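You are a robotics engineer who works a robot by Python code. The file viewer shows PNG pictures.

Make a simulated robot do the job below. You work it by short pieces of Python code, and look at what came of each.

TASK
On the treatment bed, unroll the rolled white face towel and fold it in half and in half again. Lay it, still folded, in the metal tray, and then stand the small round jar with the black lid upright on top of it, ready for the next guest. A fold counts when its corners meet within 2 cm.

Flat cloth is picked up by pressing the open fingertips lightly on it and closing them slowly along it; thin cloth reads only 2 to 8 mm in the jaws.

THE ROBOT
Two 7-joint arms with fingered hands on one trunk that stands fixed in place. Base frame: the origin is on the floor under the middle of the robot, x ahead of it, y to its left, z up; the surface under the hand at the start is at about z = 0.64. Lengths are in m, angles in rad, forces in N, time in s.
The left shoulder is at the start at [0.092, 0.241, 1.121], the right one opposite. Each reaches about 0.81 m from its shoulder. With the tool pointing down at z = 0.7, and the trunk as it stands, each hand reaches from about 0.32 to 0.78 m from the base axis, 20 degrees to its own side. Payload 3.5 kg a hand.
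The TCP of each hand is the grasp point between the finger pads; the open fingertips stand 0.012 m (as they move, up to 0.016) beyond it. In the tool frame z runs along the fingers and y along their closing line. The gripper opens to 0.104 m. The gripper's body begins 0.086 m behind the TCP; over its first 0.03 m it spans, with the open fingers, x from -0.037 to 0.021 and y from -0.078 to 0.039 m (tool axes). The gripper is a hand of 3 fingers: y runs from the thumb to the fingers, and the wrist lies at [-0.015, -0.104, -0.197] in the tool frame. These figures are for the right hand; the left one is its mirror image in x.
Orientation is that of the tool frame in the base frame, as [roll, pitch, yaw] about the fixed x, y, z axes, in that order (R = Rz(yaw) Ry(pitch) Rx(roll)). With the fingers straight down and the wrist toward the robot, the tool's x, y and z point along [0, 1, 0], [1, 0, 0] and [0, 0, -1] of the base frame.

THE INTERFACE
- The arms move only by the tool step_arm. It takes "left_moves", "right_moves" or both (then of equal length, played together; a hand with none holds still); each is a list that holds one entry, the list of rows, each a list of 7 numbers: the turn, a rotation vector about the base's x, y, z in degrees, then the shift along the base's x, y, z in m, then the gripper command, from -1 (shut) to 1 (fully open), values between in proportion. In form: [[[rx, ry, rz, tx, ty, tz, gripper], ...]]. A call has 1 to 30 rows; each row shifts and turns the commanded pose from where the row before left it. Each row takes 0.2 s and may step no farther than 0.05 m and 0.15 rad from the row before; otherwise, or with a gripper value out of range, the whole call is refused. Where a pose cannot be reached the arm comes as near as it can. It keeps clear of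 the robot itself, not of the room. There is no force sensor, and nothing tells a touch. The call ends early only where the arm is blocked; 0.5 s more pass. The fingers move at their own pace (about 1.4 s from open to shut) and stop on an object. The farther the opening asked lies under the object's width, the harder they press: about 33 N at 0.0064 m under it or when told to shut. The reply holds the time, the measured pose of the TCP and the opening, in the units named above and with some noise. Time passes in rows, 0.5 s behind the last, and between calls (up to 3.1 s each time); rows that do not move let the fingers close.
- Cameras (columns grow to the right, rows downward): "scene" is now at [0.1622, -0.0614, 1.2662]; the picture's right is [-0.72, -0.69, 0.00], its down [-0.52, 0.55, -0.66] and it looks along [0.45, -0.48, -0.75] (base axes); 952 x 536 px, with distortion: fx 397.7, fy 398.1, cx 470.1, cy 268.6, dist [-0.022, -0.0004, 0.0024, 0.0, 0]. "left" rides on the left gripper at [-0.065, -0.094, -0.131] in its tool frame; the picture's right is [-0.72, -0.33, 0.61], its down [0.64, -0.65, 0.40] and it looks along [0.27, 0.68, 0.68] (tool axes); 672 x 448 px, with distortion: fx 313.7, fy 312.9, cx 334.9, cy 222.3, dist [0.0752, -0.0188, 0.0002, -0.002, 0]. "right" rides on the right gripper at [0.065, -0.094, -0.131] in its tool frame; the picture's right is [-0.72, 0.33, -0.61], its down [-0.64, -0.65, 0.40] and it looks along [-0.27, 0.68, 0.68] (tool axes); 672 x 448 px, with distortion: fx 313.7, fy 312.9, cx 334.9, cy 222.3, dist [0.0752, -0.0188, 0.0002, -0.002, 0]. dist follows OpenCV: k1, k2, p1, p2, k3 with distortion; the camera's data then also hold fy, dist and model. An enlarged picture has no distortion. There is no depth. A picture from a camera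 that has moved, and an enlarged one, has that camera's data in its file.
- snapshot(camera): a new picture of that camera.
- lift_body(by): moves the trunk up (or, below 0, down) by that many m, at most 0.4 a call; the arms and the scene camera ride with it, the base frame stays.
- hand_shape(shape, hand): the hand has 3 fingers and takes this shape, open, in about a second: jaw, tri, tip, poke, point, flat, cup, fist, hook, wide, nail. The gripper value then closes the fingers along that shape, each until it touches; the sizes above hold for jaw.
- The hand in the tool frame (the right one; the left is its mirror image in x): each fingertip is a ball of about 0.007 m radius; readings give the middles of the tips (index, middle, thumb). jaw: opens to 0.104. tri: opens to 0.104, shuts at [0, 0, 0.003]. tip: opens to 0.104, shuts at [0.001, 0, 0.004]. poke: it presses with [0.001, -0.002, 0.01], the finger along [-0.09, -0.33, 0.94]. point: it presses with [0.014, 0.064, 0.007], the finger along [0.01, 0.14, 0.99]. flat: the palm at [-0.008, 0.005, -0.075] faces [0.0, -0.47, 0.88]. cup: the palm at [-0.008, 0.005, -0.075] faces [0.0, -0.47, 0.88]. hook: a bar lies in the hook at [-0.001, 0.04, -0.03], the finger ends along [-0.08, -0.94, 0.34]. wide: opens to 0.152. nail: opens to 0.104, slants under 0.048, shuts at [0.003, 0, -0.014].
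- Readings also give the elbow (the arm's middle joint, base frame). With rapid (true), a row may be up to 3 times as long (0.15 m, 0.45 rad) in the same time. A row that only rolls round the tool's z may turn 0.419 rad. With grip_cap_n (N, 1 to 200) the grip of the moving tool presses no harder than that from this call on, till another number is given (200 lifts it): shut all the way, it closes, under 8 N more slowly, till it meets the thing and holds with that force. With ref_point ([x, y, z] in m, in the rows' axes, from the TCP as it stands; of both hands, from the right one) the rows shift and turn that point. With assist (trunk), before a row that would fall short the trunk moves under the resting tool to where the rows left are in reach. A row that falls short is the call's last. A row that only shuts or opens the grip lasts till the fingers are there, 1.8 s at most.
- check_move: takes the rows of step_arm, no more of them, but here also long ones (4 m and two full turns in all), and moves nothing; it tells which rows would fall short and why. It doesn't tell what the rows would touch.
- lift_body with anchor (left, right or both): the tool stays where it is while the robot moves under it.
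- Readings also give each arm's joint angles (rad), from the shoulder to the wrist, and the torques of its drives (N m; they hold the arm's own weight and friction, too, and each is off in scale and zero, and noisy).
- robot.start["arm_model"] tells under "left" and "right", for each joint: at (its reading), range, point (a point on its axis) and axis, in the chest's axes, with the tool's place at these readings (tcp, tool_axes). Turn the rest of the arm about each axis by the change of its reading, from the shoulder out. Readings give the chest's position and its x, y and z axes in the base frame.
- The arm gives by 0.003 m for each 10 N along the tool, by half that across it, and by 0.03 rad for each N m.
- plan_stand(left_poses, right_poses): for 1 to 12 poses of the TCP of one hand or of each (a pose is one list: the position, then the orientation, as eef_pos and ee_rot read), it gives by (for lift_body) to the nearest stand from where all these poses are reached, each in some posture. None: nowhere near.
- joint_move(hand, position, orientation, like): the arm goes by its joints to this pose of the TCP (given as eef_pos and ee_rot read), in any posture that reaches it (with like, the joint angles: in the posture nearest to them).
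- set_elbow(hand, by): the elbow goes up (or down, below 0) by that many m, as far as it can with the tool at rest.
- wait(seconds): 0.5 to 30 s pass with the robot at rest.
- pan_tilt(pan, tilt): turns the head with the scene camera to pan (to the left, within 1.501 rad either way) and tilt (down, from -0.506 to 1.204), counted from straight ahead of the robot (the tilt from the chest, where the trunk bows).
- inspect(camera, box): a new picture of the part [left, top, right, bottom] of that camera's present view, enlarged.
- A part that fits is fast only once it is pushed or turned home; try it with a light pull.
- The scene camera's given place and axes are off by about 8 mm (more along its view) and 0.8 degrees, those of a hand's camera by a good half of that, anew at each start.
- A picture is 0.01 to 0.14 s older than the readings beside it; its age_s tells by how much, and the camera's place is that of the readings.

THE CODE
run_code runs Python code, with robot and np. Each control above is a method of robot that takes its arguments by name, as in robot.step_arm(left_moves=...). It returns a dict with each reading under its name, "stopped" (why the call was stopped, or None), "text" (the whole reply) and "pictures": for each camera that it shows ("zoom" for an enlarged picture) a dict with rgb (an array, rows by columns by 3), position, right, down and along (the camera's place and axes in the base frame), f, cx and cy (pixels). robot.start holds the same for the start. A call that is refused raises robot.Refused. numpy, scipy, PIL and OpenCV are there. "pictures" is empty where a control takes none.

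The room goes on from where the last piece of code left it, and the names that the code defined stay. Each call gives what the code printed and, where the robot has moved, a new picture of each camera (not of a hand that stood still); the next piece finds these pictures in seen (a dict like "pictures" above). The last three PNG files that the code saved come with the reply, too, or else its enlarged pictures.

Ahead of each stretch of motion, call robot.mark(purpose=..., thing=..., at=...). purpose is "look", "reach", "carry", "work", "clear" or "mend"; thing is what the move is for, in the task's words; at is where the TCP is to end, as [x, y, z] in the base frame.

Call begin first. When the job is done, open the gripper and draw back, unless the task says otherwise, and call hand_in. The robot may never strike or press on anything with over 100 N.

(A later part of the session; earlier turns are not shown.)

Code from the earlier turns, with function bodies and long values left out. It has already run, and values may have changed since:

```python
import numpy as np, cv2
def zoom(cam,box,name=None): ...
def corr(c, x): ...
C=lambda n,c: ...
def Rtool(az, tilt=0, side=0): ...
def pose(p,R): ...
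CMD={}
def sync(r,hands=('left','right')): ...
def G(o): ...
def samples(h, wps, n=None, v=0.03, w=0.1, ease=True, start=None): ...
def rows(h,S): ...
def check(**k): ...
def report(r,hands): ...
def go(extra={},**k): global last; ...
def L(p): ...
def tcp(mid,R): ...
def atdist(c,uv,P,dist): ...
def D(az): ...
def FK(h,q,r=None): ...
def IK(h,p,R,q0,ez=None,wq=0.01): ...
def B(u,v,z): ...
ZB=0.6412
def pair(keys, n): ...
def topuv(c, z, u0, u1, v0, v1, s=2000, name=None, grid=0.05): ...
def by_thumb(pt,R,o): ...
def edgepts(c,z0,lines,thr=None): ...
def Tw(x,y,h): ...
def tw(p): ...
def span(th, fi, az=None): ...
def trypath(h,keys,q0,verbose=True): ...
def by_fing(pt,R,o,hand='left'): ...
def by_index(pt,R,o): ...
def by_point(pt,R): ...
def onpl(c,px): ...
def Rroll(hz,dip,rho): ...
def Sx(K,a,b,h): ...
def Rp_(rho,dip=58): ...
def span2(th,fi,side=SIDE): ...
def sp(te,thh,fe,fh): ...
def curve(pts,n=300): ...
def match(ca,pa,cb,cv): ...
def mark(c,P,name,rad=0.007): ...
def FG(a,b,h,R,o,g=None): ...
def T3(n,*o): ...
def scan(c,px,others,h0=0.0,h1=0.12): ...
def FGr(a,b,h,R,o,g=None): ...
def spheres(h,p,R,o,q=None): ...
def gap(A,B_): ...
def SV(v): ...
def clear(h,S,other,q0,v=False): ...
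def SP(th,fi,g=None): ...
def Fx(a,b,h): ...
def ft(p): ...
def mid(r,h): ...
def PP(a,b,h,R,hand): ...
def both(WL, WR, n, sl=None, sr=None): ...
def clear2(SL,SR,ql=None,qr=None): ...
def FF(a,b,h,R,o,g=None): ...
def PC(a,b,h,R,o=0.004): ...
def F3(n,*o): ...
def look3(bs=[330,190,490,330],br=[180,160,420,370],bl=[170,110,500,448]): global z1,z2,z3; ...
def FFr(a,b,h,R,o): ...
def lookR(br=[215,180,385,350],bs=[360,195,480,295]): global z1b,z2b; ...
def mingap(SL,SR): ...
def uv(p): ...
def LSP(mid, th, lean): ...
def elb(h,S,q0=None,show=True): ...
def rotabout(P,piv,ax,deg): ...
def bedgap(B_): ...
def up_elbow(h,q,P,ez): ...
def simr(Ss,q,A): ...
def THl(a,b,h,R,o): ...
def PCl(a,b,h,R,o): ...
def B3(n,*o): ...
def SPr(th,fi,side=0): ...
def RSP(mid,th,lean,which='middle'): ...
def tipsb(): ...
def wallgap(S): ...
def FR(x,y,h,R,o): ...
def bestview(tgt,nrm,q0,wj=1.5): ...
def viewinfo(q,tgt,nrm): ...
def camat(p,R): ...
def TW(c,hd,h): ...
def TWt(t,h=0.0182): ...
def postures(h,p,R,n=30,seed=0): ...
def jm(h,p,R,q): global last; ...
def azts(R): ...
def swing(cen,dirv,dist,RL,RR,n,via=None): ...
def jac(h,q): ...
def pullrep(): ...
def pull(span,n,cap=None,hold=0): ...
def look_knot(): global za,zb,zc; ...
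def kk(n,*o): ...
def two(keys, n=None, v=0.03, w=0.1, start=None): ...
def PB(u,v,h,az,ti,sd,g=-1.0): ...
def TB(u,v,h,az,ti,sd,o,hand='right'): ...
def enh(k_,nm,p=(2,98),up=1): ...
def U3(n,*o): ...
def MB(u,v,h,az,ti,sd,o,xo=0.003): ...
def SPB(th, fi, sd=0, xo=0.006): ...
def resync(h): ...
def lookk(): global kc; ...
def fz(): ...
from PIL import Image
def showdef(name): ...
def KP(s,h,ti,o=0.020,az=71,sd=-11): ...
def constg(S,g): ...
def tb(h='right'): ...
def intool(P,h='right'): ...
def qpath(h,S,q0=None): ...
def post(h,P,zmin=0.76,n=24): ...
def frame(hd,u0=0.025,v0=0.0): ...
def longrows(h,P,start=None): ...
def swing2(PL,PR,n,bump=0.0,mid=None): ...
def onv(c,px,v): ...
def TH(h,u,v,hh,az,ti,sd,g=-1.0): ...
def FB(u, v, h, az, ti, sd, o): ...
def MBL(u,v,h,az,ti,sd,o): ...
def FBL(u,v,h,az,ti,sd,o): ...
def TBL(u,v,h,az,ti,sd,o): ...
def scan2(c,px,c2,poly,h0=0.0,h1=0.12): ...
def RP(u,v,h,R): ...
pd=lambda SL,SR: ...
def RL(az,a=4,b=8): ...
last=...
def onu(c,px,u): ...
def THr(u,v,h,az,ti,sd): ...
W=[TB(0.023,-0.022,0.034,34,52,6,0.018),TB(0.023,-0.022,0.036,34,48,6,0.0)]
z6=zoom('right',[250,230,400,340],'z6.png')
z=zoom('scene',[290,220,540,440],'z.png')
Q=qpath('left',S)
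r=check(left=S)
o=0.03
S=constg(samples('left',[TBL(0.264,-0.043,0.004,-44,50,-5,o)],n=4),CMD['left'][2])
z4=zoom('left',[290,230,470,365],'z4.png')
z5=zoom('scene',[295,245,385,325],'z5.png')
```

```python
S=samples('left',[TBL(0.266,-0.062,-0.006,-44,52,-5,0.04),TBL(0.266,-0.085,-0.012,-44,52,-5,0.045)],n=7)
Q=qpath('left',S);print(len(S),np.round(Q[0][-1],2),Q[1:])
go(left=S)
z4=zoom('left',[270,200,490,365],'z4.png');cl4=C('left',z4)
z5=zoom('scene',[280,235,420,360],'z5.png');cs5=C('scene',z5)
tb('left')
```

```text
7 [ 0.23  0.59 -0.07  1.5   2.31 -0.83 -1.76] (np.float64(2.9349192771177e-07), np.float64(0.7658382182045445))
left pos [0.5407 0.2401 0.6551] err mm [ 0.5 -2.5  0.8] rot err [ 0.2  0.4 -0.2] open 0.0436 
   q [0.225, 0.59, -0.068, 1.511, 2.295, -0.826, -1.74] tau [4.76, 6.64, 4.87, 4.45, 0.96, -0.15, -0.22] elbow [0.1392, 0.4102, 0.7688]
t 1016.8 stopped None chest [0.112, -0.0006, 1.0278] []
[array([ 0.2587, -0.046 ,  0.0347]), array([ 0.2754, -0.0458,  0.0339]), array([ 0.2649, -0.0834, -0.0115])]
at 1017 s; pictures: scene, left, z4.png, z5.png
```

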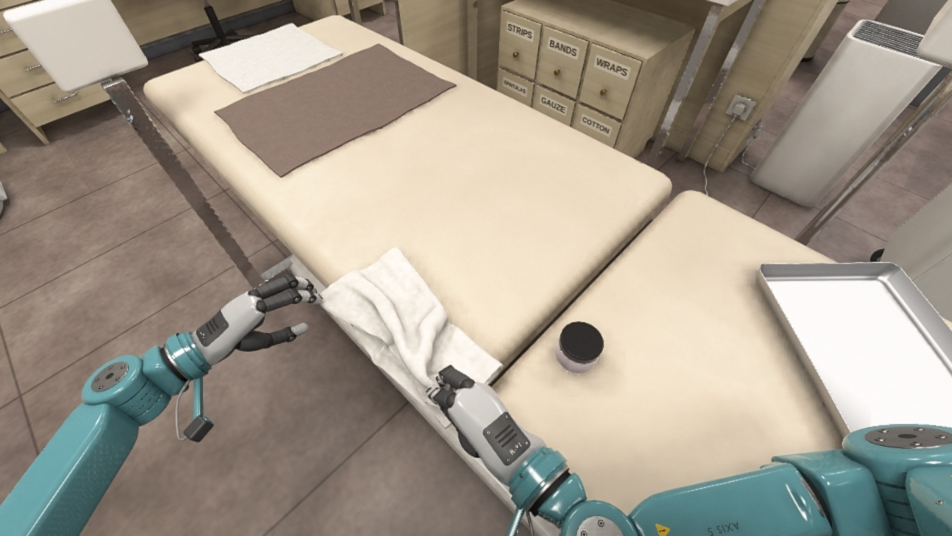

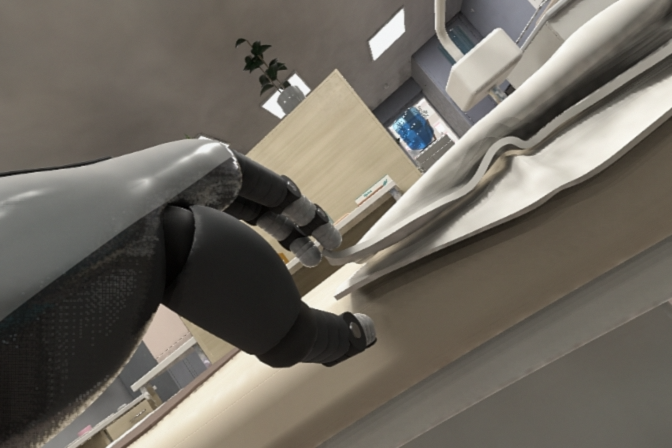

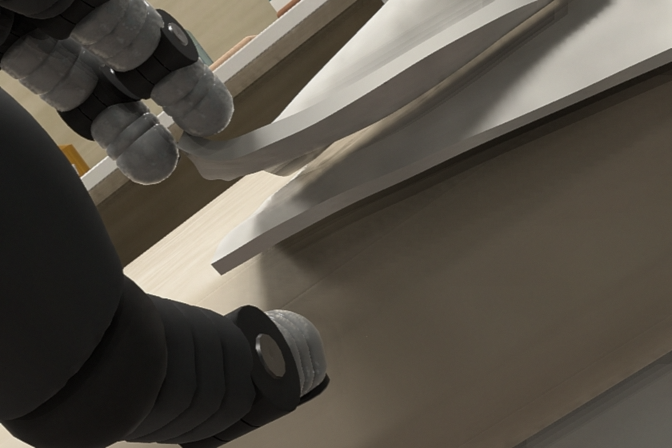

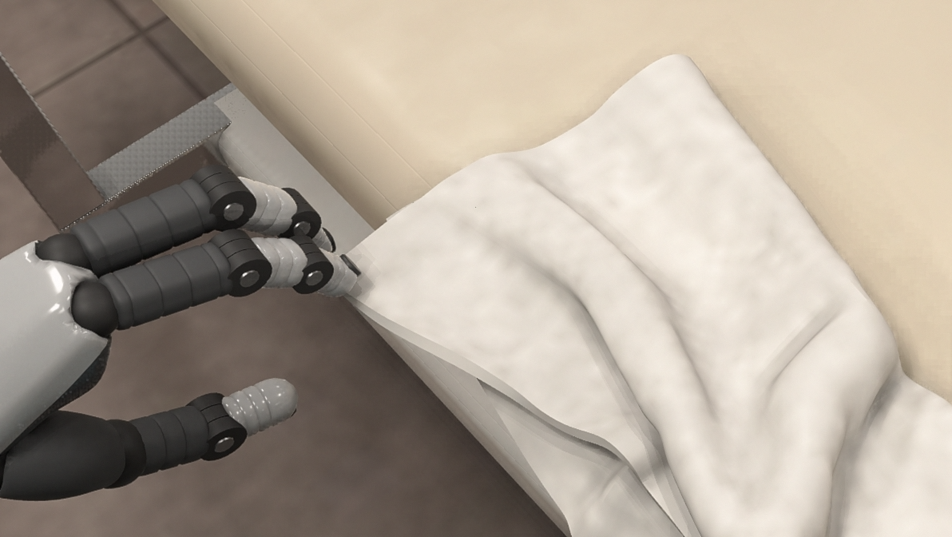

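```python
last=robot.hand_shape(shape='tip',hand='left');print(last['left_fingertips'],last['left_opening'])
l=robot.snapshot(camera='left')['pictures']['left'];Image.fromarray(l['rgb']).save('l.png')
z5=zoom('scene',[280,235,420,360],'z5.png');cs5=C('scene',z5)
```

```text
[[-0.0002, 0.0575, 0.0024], [0.0091, -0.0051, -0.0448], [0.0004, -0.0594, 0.0011]] 0.0913
at 1019 s; pictures: scene, left, l.png, z5.png
```

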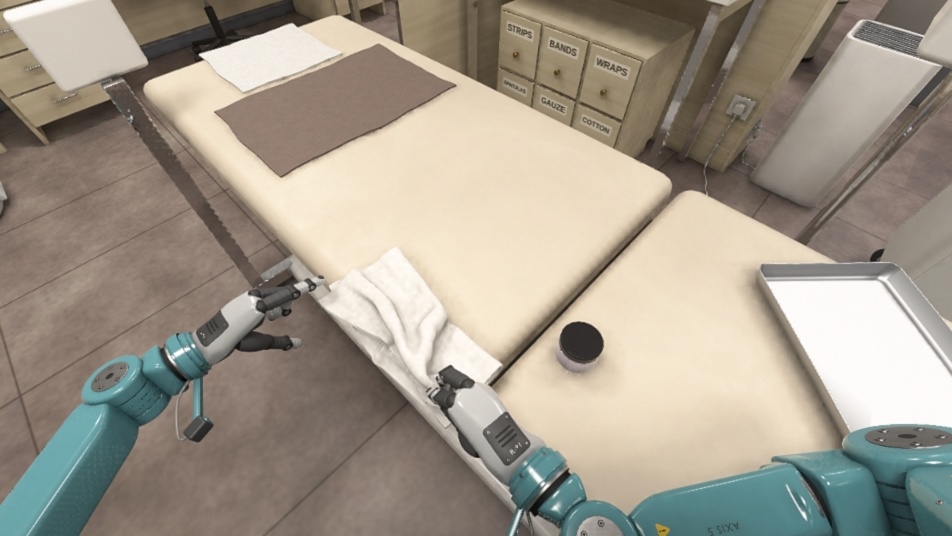

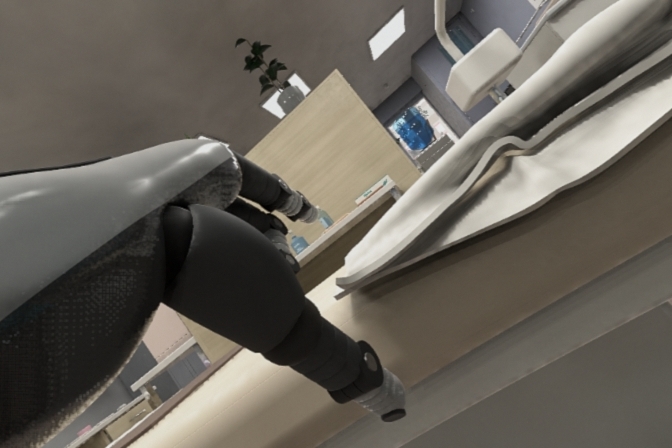

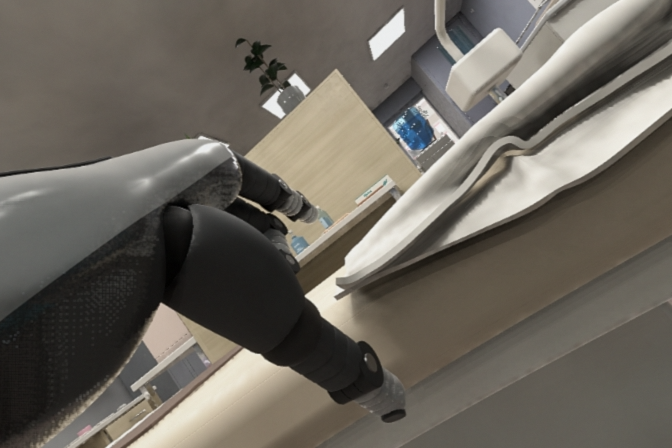

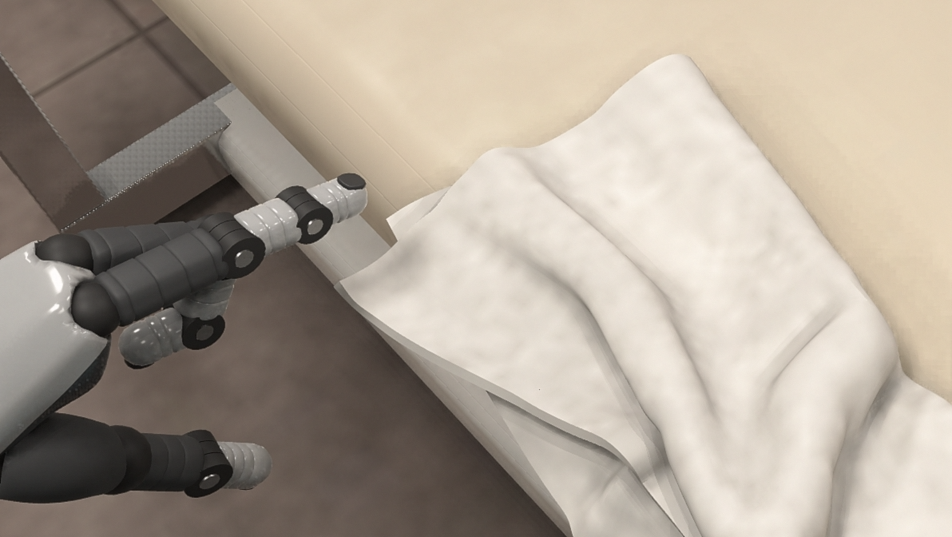

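```python
last=robot.hand_shape(shape='jaw',hand='left');CMD['left']=(CMD['left'][0],CMD['left'][1],1.0)
z4=zoom('left',[300,220,450,330],'z4.png');cl4=C('left',z4)
z5=zoom('scene',[300,255,390,335],'z5.png');cs5=C('scene',z5)
```

```text
at 1022 s; pictures: scene, z4.png, z5.png
```

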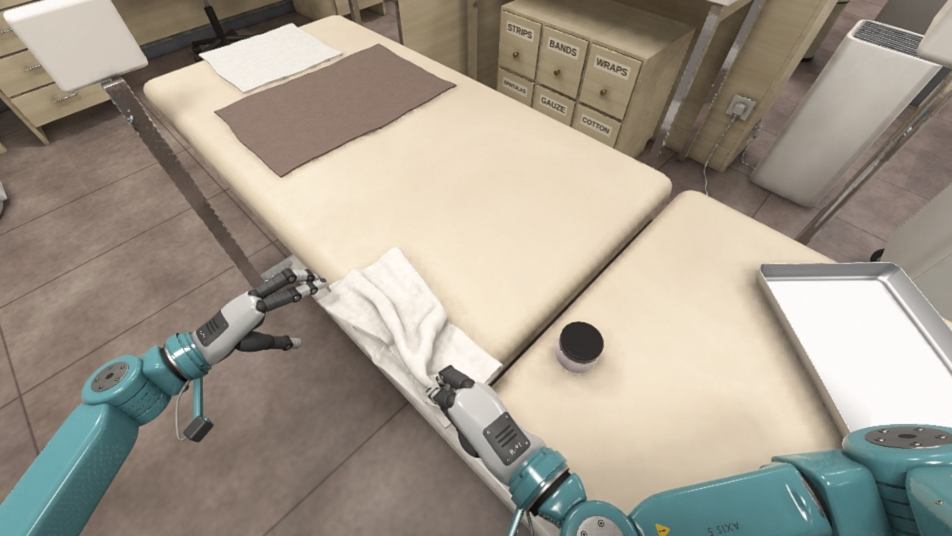

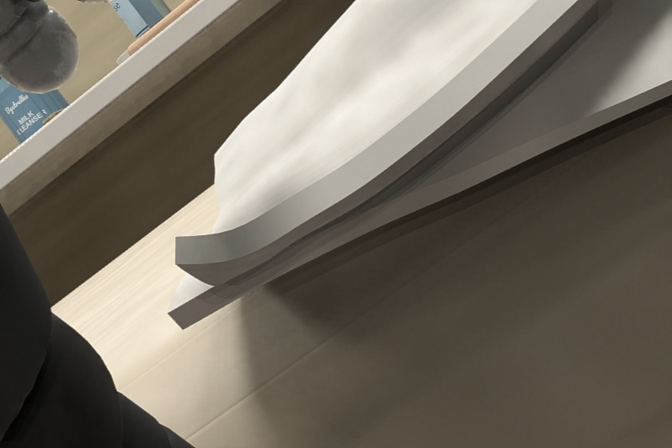

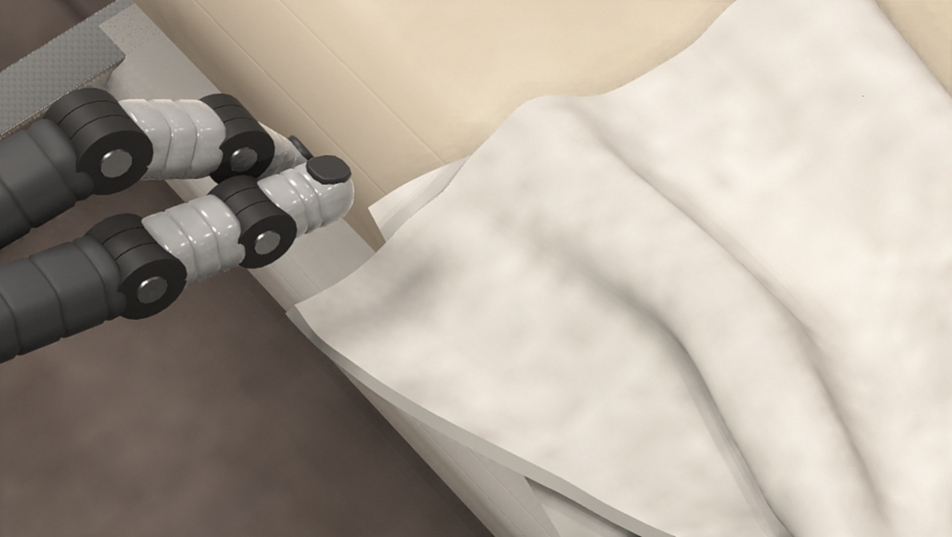

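```python
U3('K3',(cs5,(291,309)),(cl4,(176,250)));U3('K1',(cs5,(369,208)),(cl4,(176,321)))
e=[(176,250),(225,245),(290,215),(400,148),(500,70),(570,5)]
for px in[(340,358),(400,398),(470,443),(540,475)]: print(px,scan2(cs5,px,cl4,e,-0.02,0.04))
```

```text
K3 [ 0.2747 -0.0431  0.0109] [0.0, 0.0]
K1 [ 0.2935 -0.0121 -0.0002] [0.0008, 0.0008]
(340, 358) (array([ 0.2594, -0.042 ,  0.0055]), np.float64(1.6))
(400, 398) (array([ 0.2423, -0.0383,  0.003 ]), np.float64(1.2))
(470, 443) (array([ 0.221 , -0.0343,  0.003 ]), np.float64(0.3))
(540, 475) (array([ 0.2033, -0.0283,  0.0025]), np.float64(19.5))
at 1022 s; pictures: none, as the robot has not moved
```

```python
o=0.032
S=samples('left',[TBL(0.260,-0.062,-0.016,-42,50,-5,o),TBL(0.259,-0.033,-0.010,-40,50,-5,o),TBL(0.259,-0.031,0.000,-40,50,-5,o)],v=0.007)
S=[(p,R,max(g,G(o))) for p,R,g in S]
S2=samples('left',[TBL(0.259,-0.028,0.010,-40,48,-5,0.018),TBL(0.259,-0.027,0.014,-40,45,-5,0.0)],n=6,ease=False,start=S[-1]);S2+=[S2[-1]]*2
Q=qpath('left',S+S2);print(len(S),np.round(Q[0][-1],2),Q[1:])
robot.mark(purpose='reach',thing='white face towel (left top corner)',at=list(S2[-1][0]))
go(left=S)
z4=zoom('left',[280,240,430,350],'z4.png');cl4=C('left',z4)
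z5=zoom('scene',[290,250,380,330],'z5.png');cs5=C('scene',z5)
tb('left')
```

```text
12 [ 0.31  0.67 -0.26  1.65  2.12 -0.51 -1.49] (np.float64(3.769402961055441e-07), np.float64(0.7589946781122621))
left pos [0.5735 0.2018 0.6615] err mm [ 1.1 -1.2  0.8] rot err [-0.   0.2 -0.1] open 0.0314 
   q [0.304, 0.565, -0.195, 1.576, 2.196, -0.602, -1.635] tau [6.11, 5.49, 4.32, 4.53, 0.72, -0.02, -0.22] elbow [0.1559, 0.3981, 0.7607]
t 1025.0 stopped None chest [0.1119, -0.0006, 1.0279] []
[array([0.2559, 0.0014, 0.0351]), array([0.2711, 0.0007, 0.0344]), array([ 0.2593, -0.03  ,  0.0001])]
at 1025 s; pictures: scene, left, z4.png, z5.png
```

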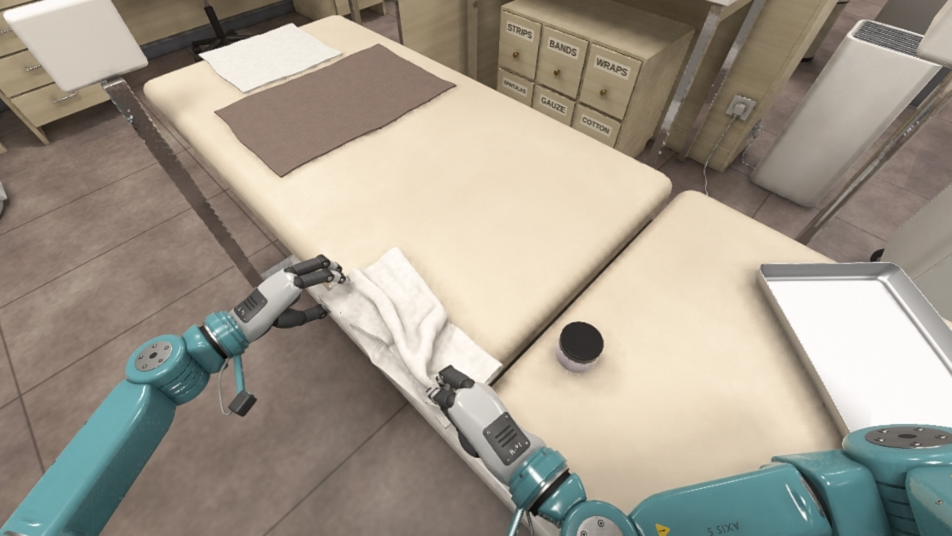

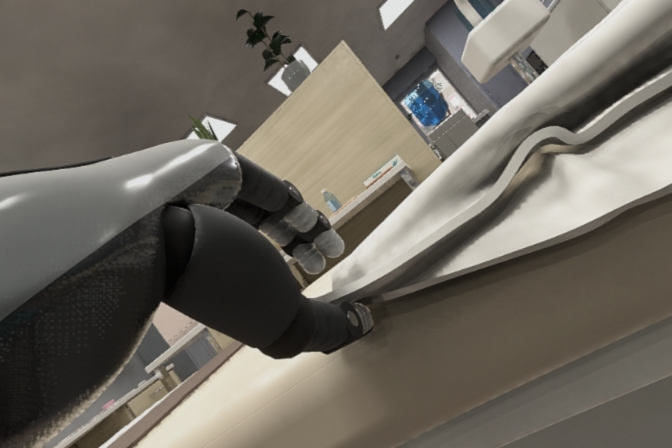

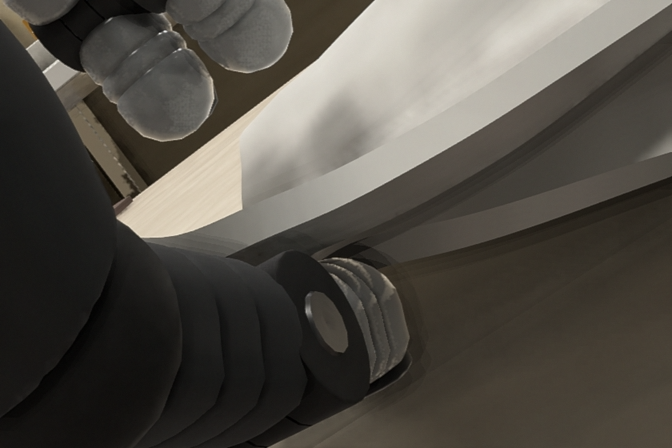

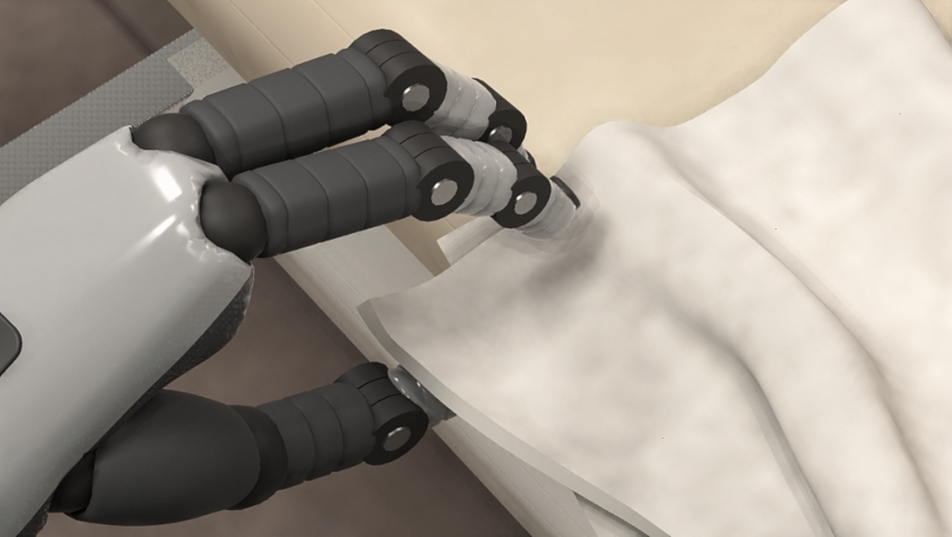

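```python
S=samples('left',[TBL(0.259,-0.035,0.005,-40,50,-5,o),TBL(0.259,-0.035,0.014,-40,50,-5,o)],n=3)
S=constg(S,CMD['left'][2])
S2=samples('left',[TBL(0.259,-0.032,0.019,-40,48,-5,0.018),TBL(0.259,-0.030,0.022,-40,45,-5,0.0)],n=6,ease=False,start=S[-1]);S2+=[S2[-1]]*2
go(left=S+S2,extra=dict(grip_cap_n=8))
z4=zoom('left',[280,215,430,325],'z4.png');cl4=C('left',z4)
z5=zoom('scene',[290,250,380,330],'z5.png');cs5=C('scene',z5)
tb('left')
```

```text
left pos [0.5665 0.2059 0.6719] err mm [ 0.8 -2.6  1.6] rot err [-0.1  0.2 -0.1] open 0.0 
   q [0.305, 0.7, -0.274, 1.689, 2.115, -0.48, -1.438] tau [5.92, 5.77, 5.21, 4.03, 0.68, 0.1, -0.28] elbow [0.1553, 0.4273, 0.7832]
t 1027.7 stopped None chest [0.1119, -0.0006, 1.0279] []
[array([ 0.2516, -0.0189,  0.0308]), array([ 0.2702, -0.0209,  0.0282]), array([ 0.2574, -0.0294,  0.021 ])]
at 1028 s; pictures: scene, left, z4.png, z5.png
```

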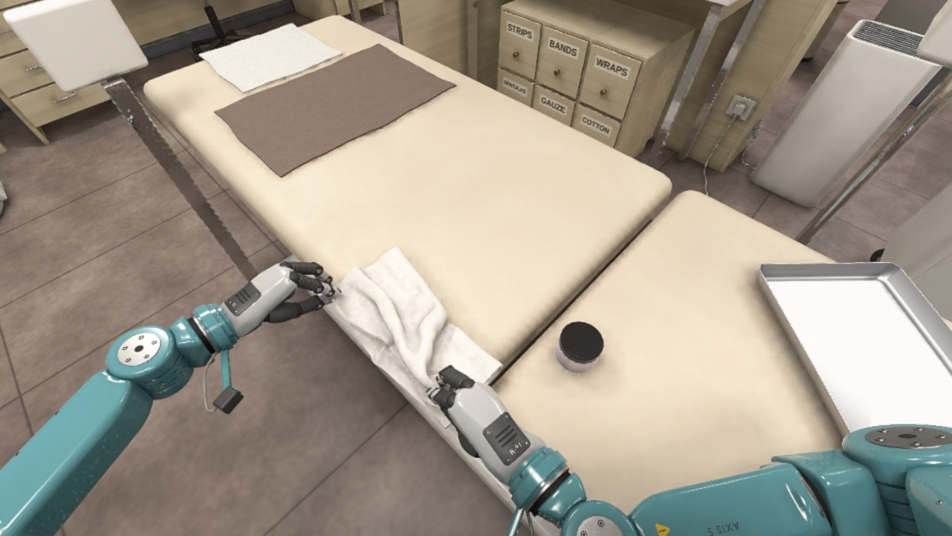

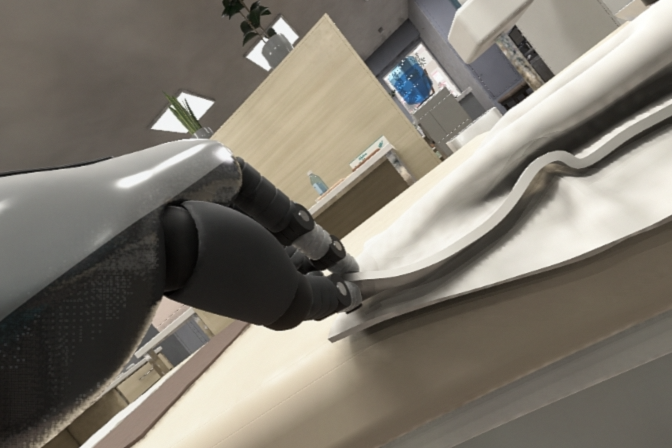

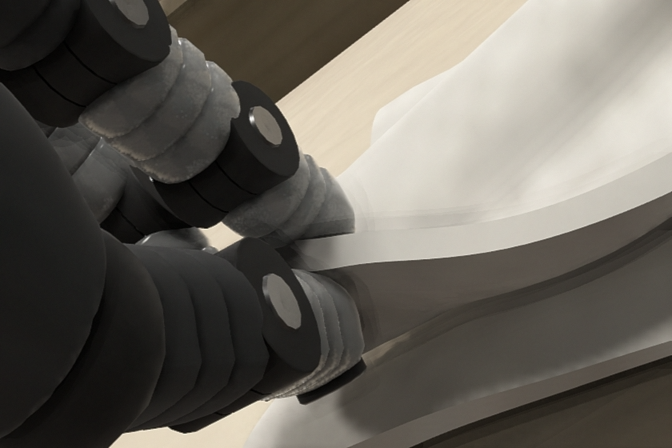

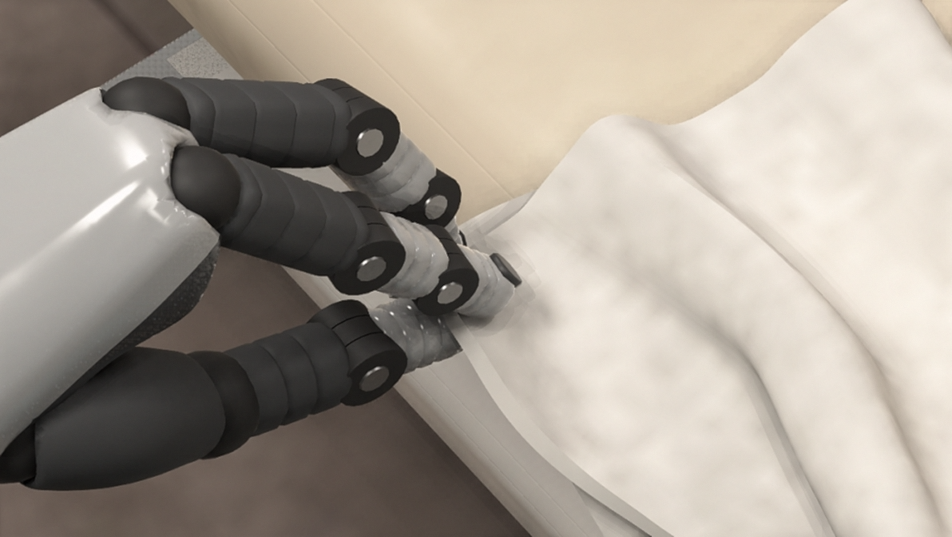

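```python
def THr(u,v,h,az,ti,sd): return TH('right',u,v,h,az,ti,sd,-1.0)
def THl(u,v,h,az,ti,sd): return TH('left',u,v,h,az,ti,sd,-1.0)
for az,ti,sd,hh in[(34,12,6,0.18),(34,22,10,0.17),(40,15,10,0.18)]:
    KL=[THl(0.278,-0.040,0.105,-42,35,-5),THl(0.306,-0.056,hh+0.005,-44,22,-5)]
    KR=[THr(0.034,-0.036,0.105,az,(48+ti)/2,sd),THr(0.060,-0.052,hh,az,ti,sd)]
    SL,SR=two(list(zip(KL,KR)),v=0.018,w=0.09)
    print(len(SL),pd(SL,SR))
    for h,S in(('left',SL),('right',SR)):
        Q=qpath(h,S);print(np.round(Q[0][-1],2),Q[1:])
    mingap(SL,SR);r=robot.check_move(left_moves=[rows('left',SL)],right_moves=[rows('right',SR)]);print(r['text'][:300])
```

```text
12 [0.231, 0.232, 0.233, 0.234, 0.235, 0.236, 0.236, 0.236, 0.236, 0.236, 0.236, 0.236]
[ 1.01  1.18 -0.64  1.88  1.71 -0.77 -0.37] (np.float64(2.1632597083042187e-06), np.float64(0.7888525604480766))
[ 1.42  0.18 -1.33  2.3   0.49 -1.65  1.23] (np.float64(1.1494191907435068e-06), np.float64(0.8006022122354096))
gap 0.182 jar 0.132
right hand would fall short: row 6, 7, 8, 9, 10, 11, 12 (row 6: the arm would meet the robot's body; short by 0.007 m and 0.035 rad; another posture of the arm reaches the last pose; with assist the robot looks for a place from which the rows are in reach)
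left fingertips at the last pose, as now be
11 [0.232, 0.233, 0.234, 0.235, 0.236, 0.236, 0.236, 0.237, 0.237, 0.237, 0.237]
[ 0.98  1.18 -0.64  1.87  1.71 -0.75 -0.39] (np.float64(2.222052881760367e-06), np.float64(0.7894241608482399))
[ 1.4   0.3  -1.47  2.39  0.24 -1.47  1.34] (np.float64(1.0408714592385715e-06), np.float64(0.8009576336439533))
gap 0.189 jar 0.131
right hand would fall short: row 7, 8, 9, 10, 11 (row 7: the arm would meet the robot's body; short by 0.016 m and 0.052 rad; another posture of the arm reaches the last pose; with assist the robot looks for a place from which the rows are in reach)
left fingertips at the last pose, as now bent (bas
12 [0.231, 0.232, 0.234, 0.235, 0.235, 0.236, 0.236, 0.236, 0.236, 0.236, 0.236, 0.236]
[ 1.01  1.18 -0.64  1.88  1.71 -0.77 -0.37] (np.float64(2.1651086298234173e-06), np.float64(0.7888526871118076))
[ 1.63  0.33 -1.5   2.33  0.55 -1.31  1.37] (np.float64(1.0608846435131376e-06), np.float64(0.8017009489104796))
gap 0.183 jar 0.130
every row is in reach
left fingertips at the last pose, as now bent (base frame): [[0.582, 0.247, 0.833], [0.595, 0.261, 0.831], [0.578, 0.261, 0.827]]
right fingertips at the last pose, as now bent (base frame): [[0.413, 0.096, 0.826], [0.424, 0.082, 0.822], [0.408, 0.082, 0.821]]
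at 1028 s; pictures: scene
```

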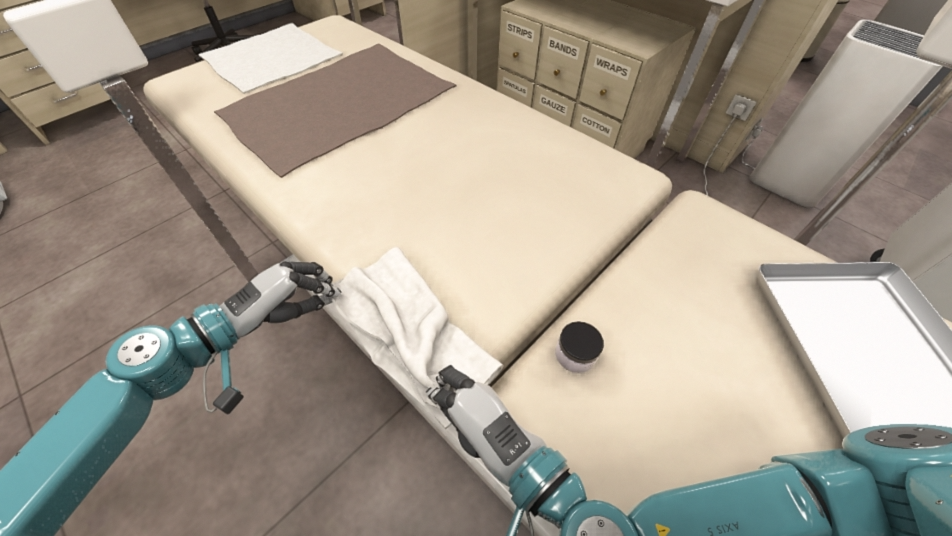

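```python
KL=[THl(0.284,-0.040,0.105,-42,35,-5),THl(0.318,-0.056,0.185,-44,22,-5)]
KR=[THr(0.034,-0.036,0.105,40,31,10),THr(0.060,-0.052,0.18,40,15,10)]
SL,SR=two(list(zip(KL,KR)),v=0.018,w=0.09);print(pd(SL,SR))
r=check(left=SL,right=SR)
if 'every row' in r['text']:
    robot.mark(purpose='mend',thing='white face towel (hang it straight)',at=list(SR[-1][0]))
    go(left=SL,right=SR)
    z=zoom('scene',[200,180,560,480],'z.png');cs=C('scene',z)
    tb('left');tb('right')
```

```text
[0.232, 0.233, 0.236, 0.238, 0.24, 0.242, 0.243, 0.245, 0.246, 0.247, 0.248, 0.248]
every row is in reach
left fingertips at the last pose, as now bent (base frame): [[0.59, 0.256, 0.833], [0.603, 0.27, 0.831], [0.587, 0.269, 0.827]]
right fingertips at the last pose, as now bent (base frame): [[0.413, 0.096, 0.826], [0.424, 0.082, 0.822], [0.408, 0.082, 0.821]]
left pos [0.5929 0.2647 0.835 ] err mm [ 1.2 -0.6  1.7] rot err [0.  0.3 0.3] open 0.0 
   q [1.066, 1.183, -0.7, 1.829, 1.754, -0.77, -0.408] tau [9.15, 5.93, 7.6, 1.01, 0.4, 0.73, -0.27] elbow [0.236, 0.5132, 0.9393]
right pos [0.4146 0.0885 0.8281] err mm [-1.7  0.9 -0.5] rot err [ 0.  -0.2 -0.2] open 0.0 
   q [1.597, 0.325, -1.478, 2.344, 0.538, -1.34, 1.347] tau [11.19, -1.6, 5.84, 1.08, -0.55, 0.26, 0.0] elbow [0.4132, -0.309, 0.9395]
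t 1030.7 stopped None chest [0.1117, -0.0006, 1.0285] []
[array([ 0.3122, -0.0425,  0.1915]), array([ 0.3294, -0.0434,  0.1886]), array([ 0.3183, -0.0548,  0.1867])]
[array([ 0.0718, -0.0592,  0.1854]), array([ 0.0697, -0.0424,  0.1822]), array([ 0.0595, -0.0539,  0.1795])]
at 1032 s; pictures: scene, right, left, z.png
```

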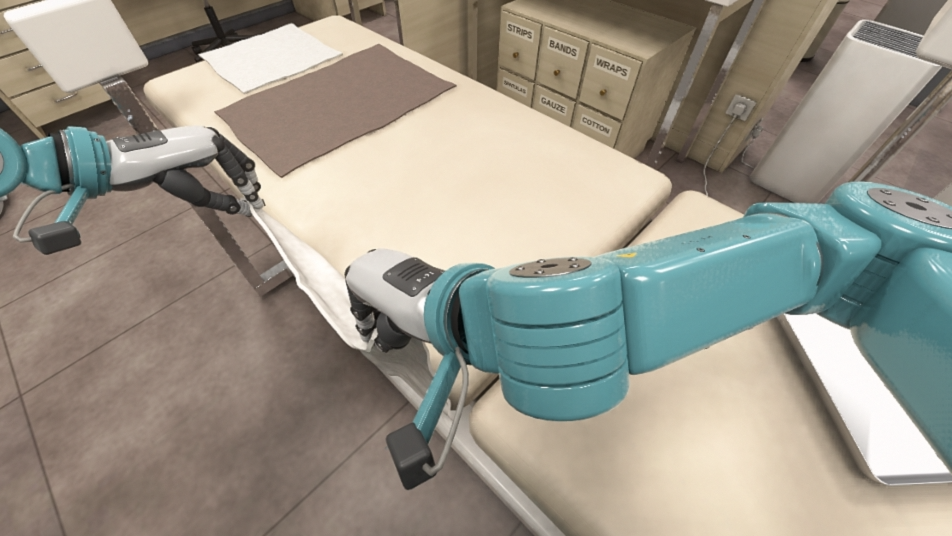

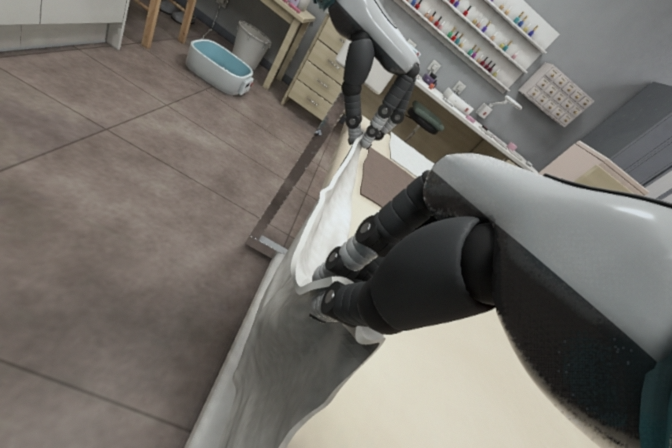

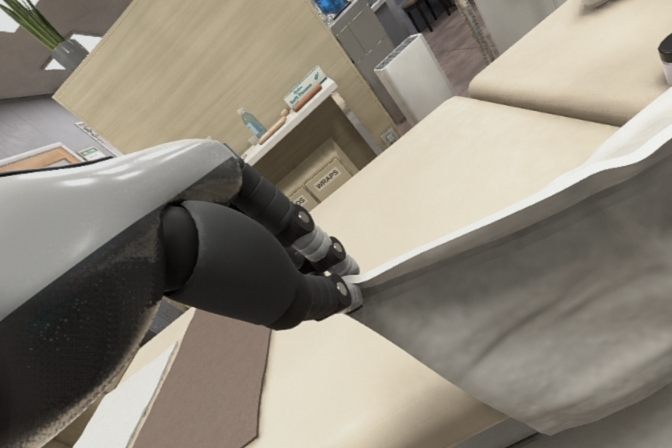

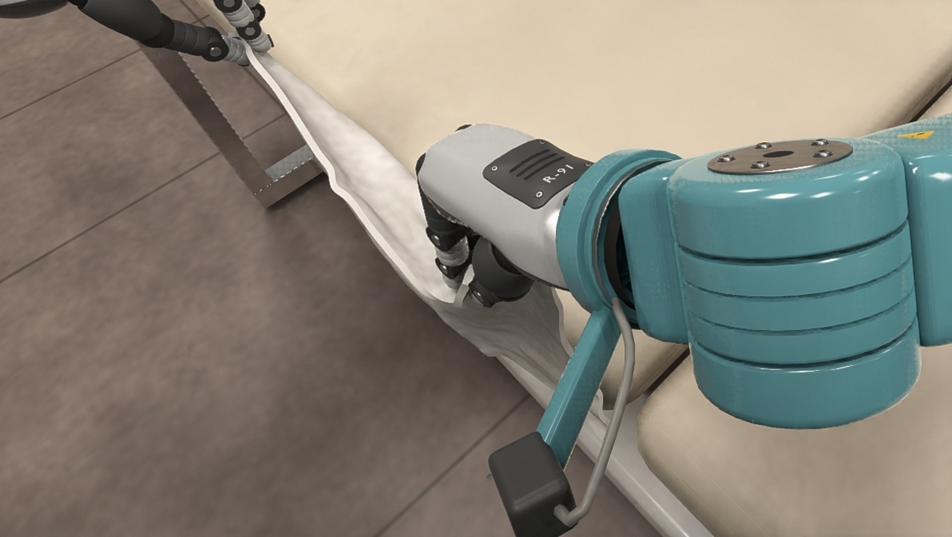

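```python
KL=[THl(0.322,0.030,0.185,-44,24,-5),THl(0.323,0.125,0.160,-44,26,-5)]
KR=[THr(0.058,0.025,0.172,38,20,8),THr(0.057,0.112,0.148,34,26,6)]
SL,SR=two(list(zip(KL,KR)),v=0.016,w=0.09);print(pd(SL,SR))
for h,S in(('left',SL),('right',SR)):
    Q=qpath(h,S);print(np.round(Q[0][-1],2),Q[1:])
mingap(SL,SR)
r=check(left=SL,right=SR)
if 'every row' in r['text']:
    robot.mark(purpose='work',thing='white face towel (lay it flat)',at=list(SR[-1][0]))
    go(left=SL,right=SR)
    z=zoom('scene',[270,150,560,440],'z.png');cs=C('scene',z)
    im=topuv(cs,ZB+0.002,-0.02,0.38,-0.06,0.20,s=2300,name='t.png')
    tb('left');tb('right')
```

```text
[0.249, 0.249, 0.251, 0.252, 0.253, 0.254, 0.255, 0.256, 0.256, 0.257, 0.257, 0.258, 0.258, 0.258, 0.258]
[ 1.33  0.61 -0.86  1.29  1.52 -0.76 -0.47] (np.float64(5.799896044523994e-07), np.float64(0.8994149240081091))
[ 1.47  0.78 -1.48  2.26  0.28 -0.89  1.22] (np.float64(2.8256373161076416e-07), np.float64(0.9301847600919254))
gap 0.193 jar 0.131
every row is in reach
left fingertips at the last pose, as now bent (base frame): [[0.724, 0.134, 0.808], [0.735, 0.148, 0.806], [0.72, 0.147, 0.802]]
right fingertips at the last pose, as now bent (base frame): [[0.529, -0.022, 0.796], [0.539, -0.037, 0.794], [0.524, -0.034, 0.789]]
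left pos [0.7256 0.1419 0.8107] err mm [ 0.6 -1.6  1.8] rot err [0.1 0.1 0.4] open 0.0 
   q [1.333, 0.607, -0.864, 1.306, 1.508, -0.757, -0.436] tau [14.07, 2.22, 6.95, 2.44, 0.48, 0.78, -0.29] elbow [0.3649, 0.3958, 0.8988]
right pos [ 0.5293 -0.0305  0.7976] err mm [-1.9 -0.6 -0.6] rot err [-0.2  0.  -0. ] open 0.0 
   q [1.482, 0.787, -1.492, 2.274, 0.283, -0.904, 1.227] tau [10.39, 0.14, 5.95, 1.92, -0.52, 0.29, 0.06] elbow [0.3472, -0.4374, 0.9319]
t 1036.1 stopped None chest [0.1119, -0.0007, 1.0273] []
[array([0.3161, 0.1385, 0.1675]), array([0.3333, 0.1377, 0.1645]), array([0.3222, 0.1265, 0.1618])]
[array([0.0681, 0.106 , 0.1548]), array([0.0632, 0.1233, 0.1529]), array([0.0552, 0.1111, 0.1474])]
at 1036 s; pictures: scene, right, left, z.png, t.png
```

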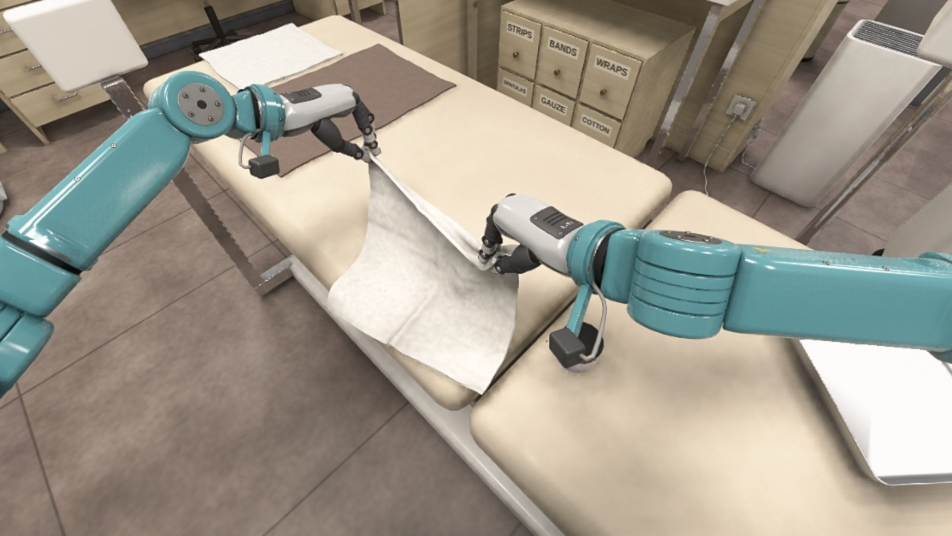

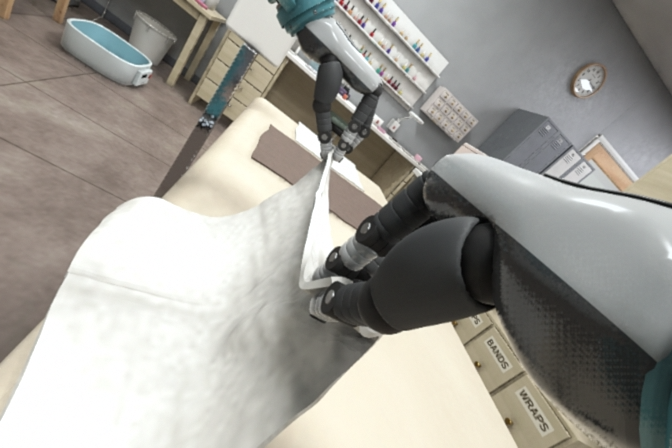

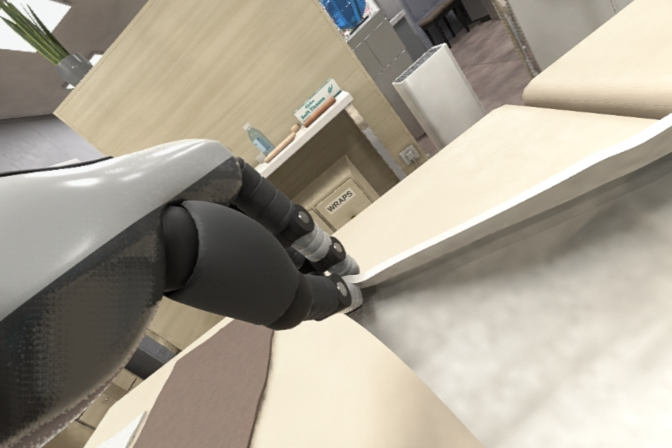

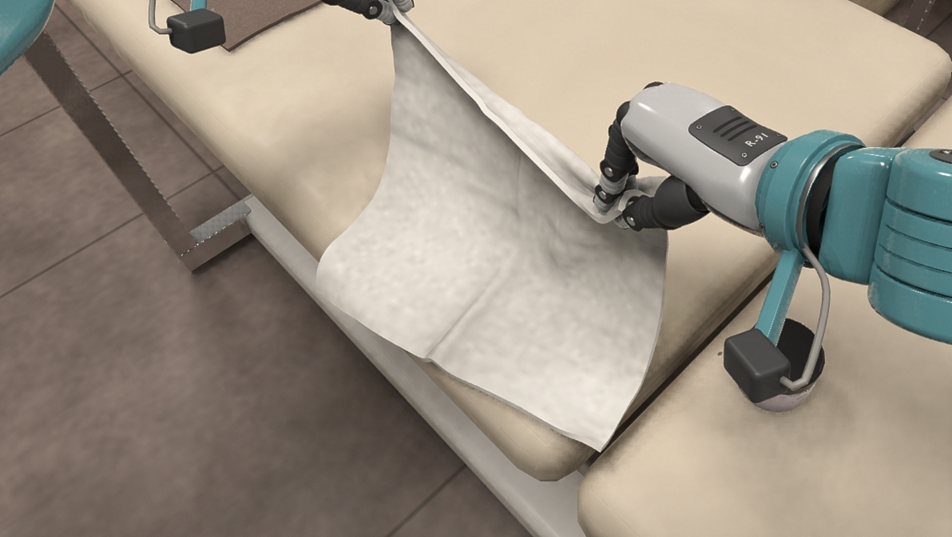

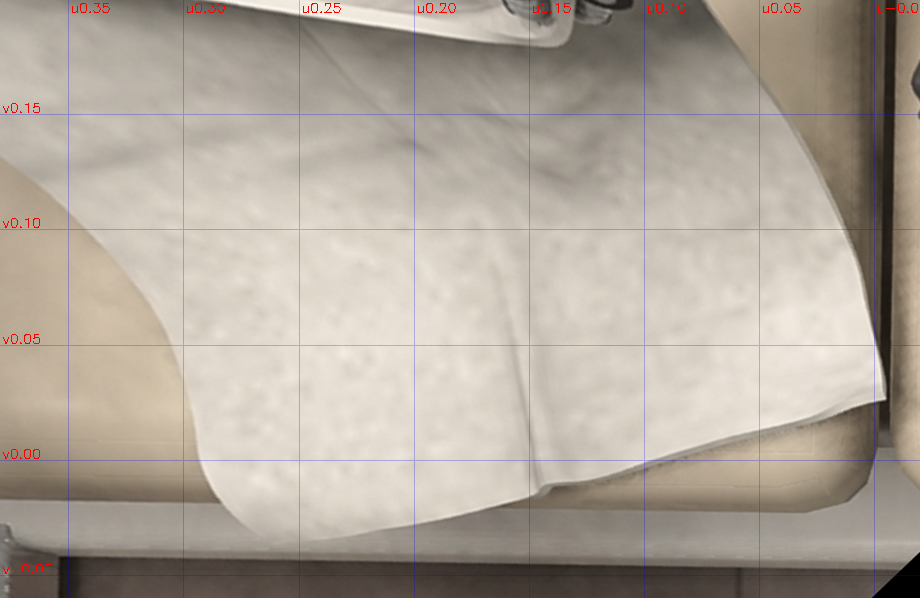

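```python
KL=[THl(0.326,0.050,0.205,-44,22,-5),THl(0.330,-0.052,0.205,-44,22,-5),THl(0.331,-0.046,0.200,-44,22,-5)]
KR=[THr(0.066,0.045,0.212,40,15,10),THr(0.073,-0.050,0.195,42,14,10),THr(0.077,-0.044,0.135,40,22,10)]
SL,SR=two(list(zip(KL,KR)),v=0.022,w=0.09);print(len(SL),pd(SL,SR))
for h,S in(('left',SL),('right',SR)):
    Q=qpath(h,S);print(np.round(Q[0][-1],2),Q[1:])
mingap(SL,SR)
r=check(left=SL,right=SR)
if 'every row' in r['text']:
    robot.mark(purpose='mend',thing='white face towel (hem askew)',at=list(SR[-1][0]))
    go(left=SL,right=SR)
    z=zoom('scene',[200,150,560,480],'z.png');cs=C('scene',z)
    tb('left');tb('right')
```

```text
15 [0.258, 0.256, 0.254, 0.253, 0.251, 0.25, 0.25, 0.249, 0.248, 0.248, 0.247, 0.247, 0.249, 0.252, 0.253]
[ 1.14  1.14 -0.71  1.76  1.77 -0.83 -0.43] (np.float64(7.714010358821773e-07), np.float64(0.9004550278020154))
[ 1.52  0.37 -1.64  2.28  0.23 -1.16  1.41] (np.float64(8.402955579500833e-07), np.float64(0.9139343519740596))
gap 0.186 jar 0.136
every row is in reach
left fingertips at the last pose, as now bent (base frame): [[0.607, 0.259, 0.847], [0.618, 0.272, 0.845], [0.603, 0.272, 0.842]]
right fingertips at the last pose, as now bent (base frame): [[0.431, 0.102, 0.783], [0.441, 0.088, 0.78], [0.425, 0.089, 0.776]]
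left pos [0.6087 0.2666 0.8492] err mm [ 0.7 -1.1  0.9] rot err [0.  0.  0.1] open 0.0 
   q [1.14, 1.138, -0.705, 1.763, 1.758, -0.834, -0.419] tau [9.23, 5.82, 7.81, 1.29, 0.5, 0.86, -0.26] elbow [0.2501, 0.5106, 0.9393]
right pos [0.4312 0.0931 0.7847] err mm [-1.9 -0.5  0.1] rot err [ 0.2 -0.2 -0.3] open 0.0 
   q [1.515, 0.377, -1.644, 2.292, 0.213, -1.173, 1.419] tau [10.21, -0.87, 5.54, 2.43, -0.73, 0.4, 0.09] elbow [0.4024, -0.3228, 0.9127]
t 1039.8 stopped None chest [0.1119, -0.0008, 1.0275] []
[array([ 0.3246, -0.0324,  0.2057]), array([ 0.3417, -0.0333,  0.2028]), array([ 0.3307, -0.0447,  0.2009])]
[array([ 0.0879, -0.0513,  0.1422]), array([ 0.0851, -0.0336,  0.1391]), array([ 0.0753, -0.045 ,  0.135 ])]
at 1041 s; pictures: scene, right, left, z.png
```

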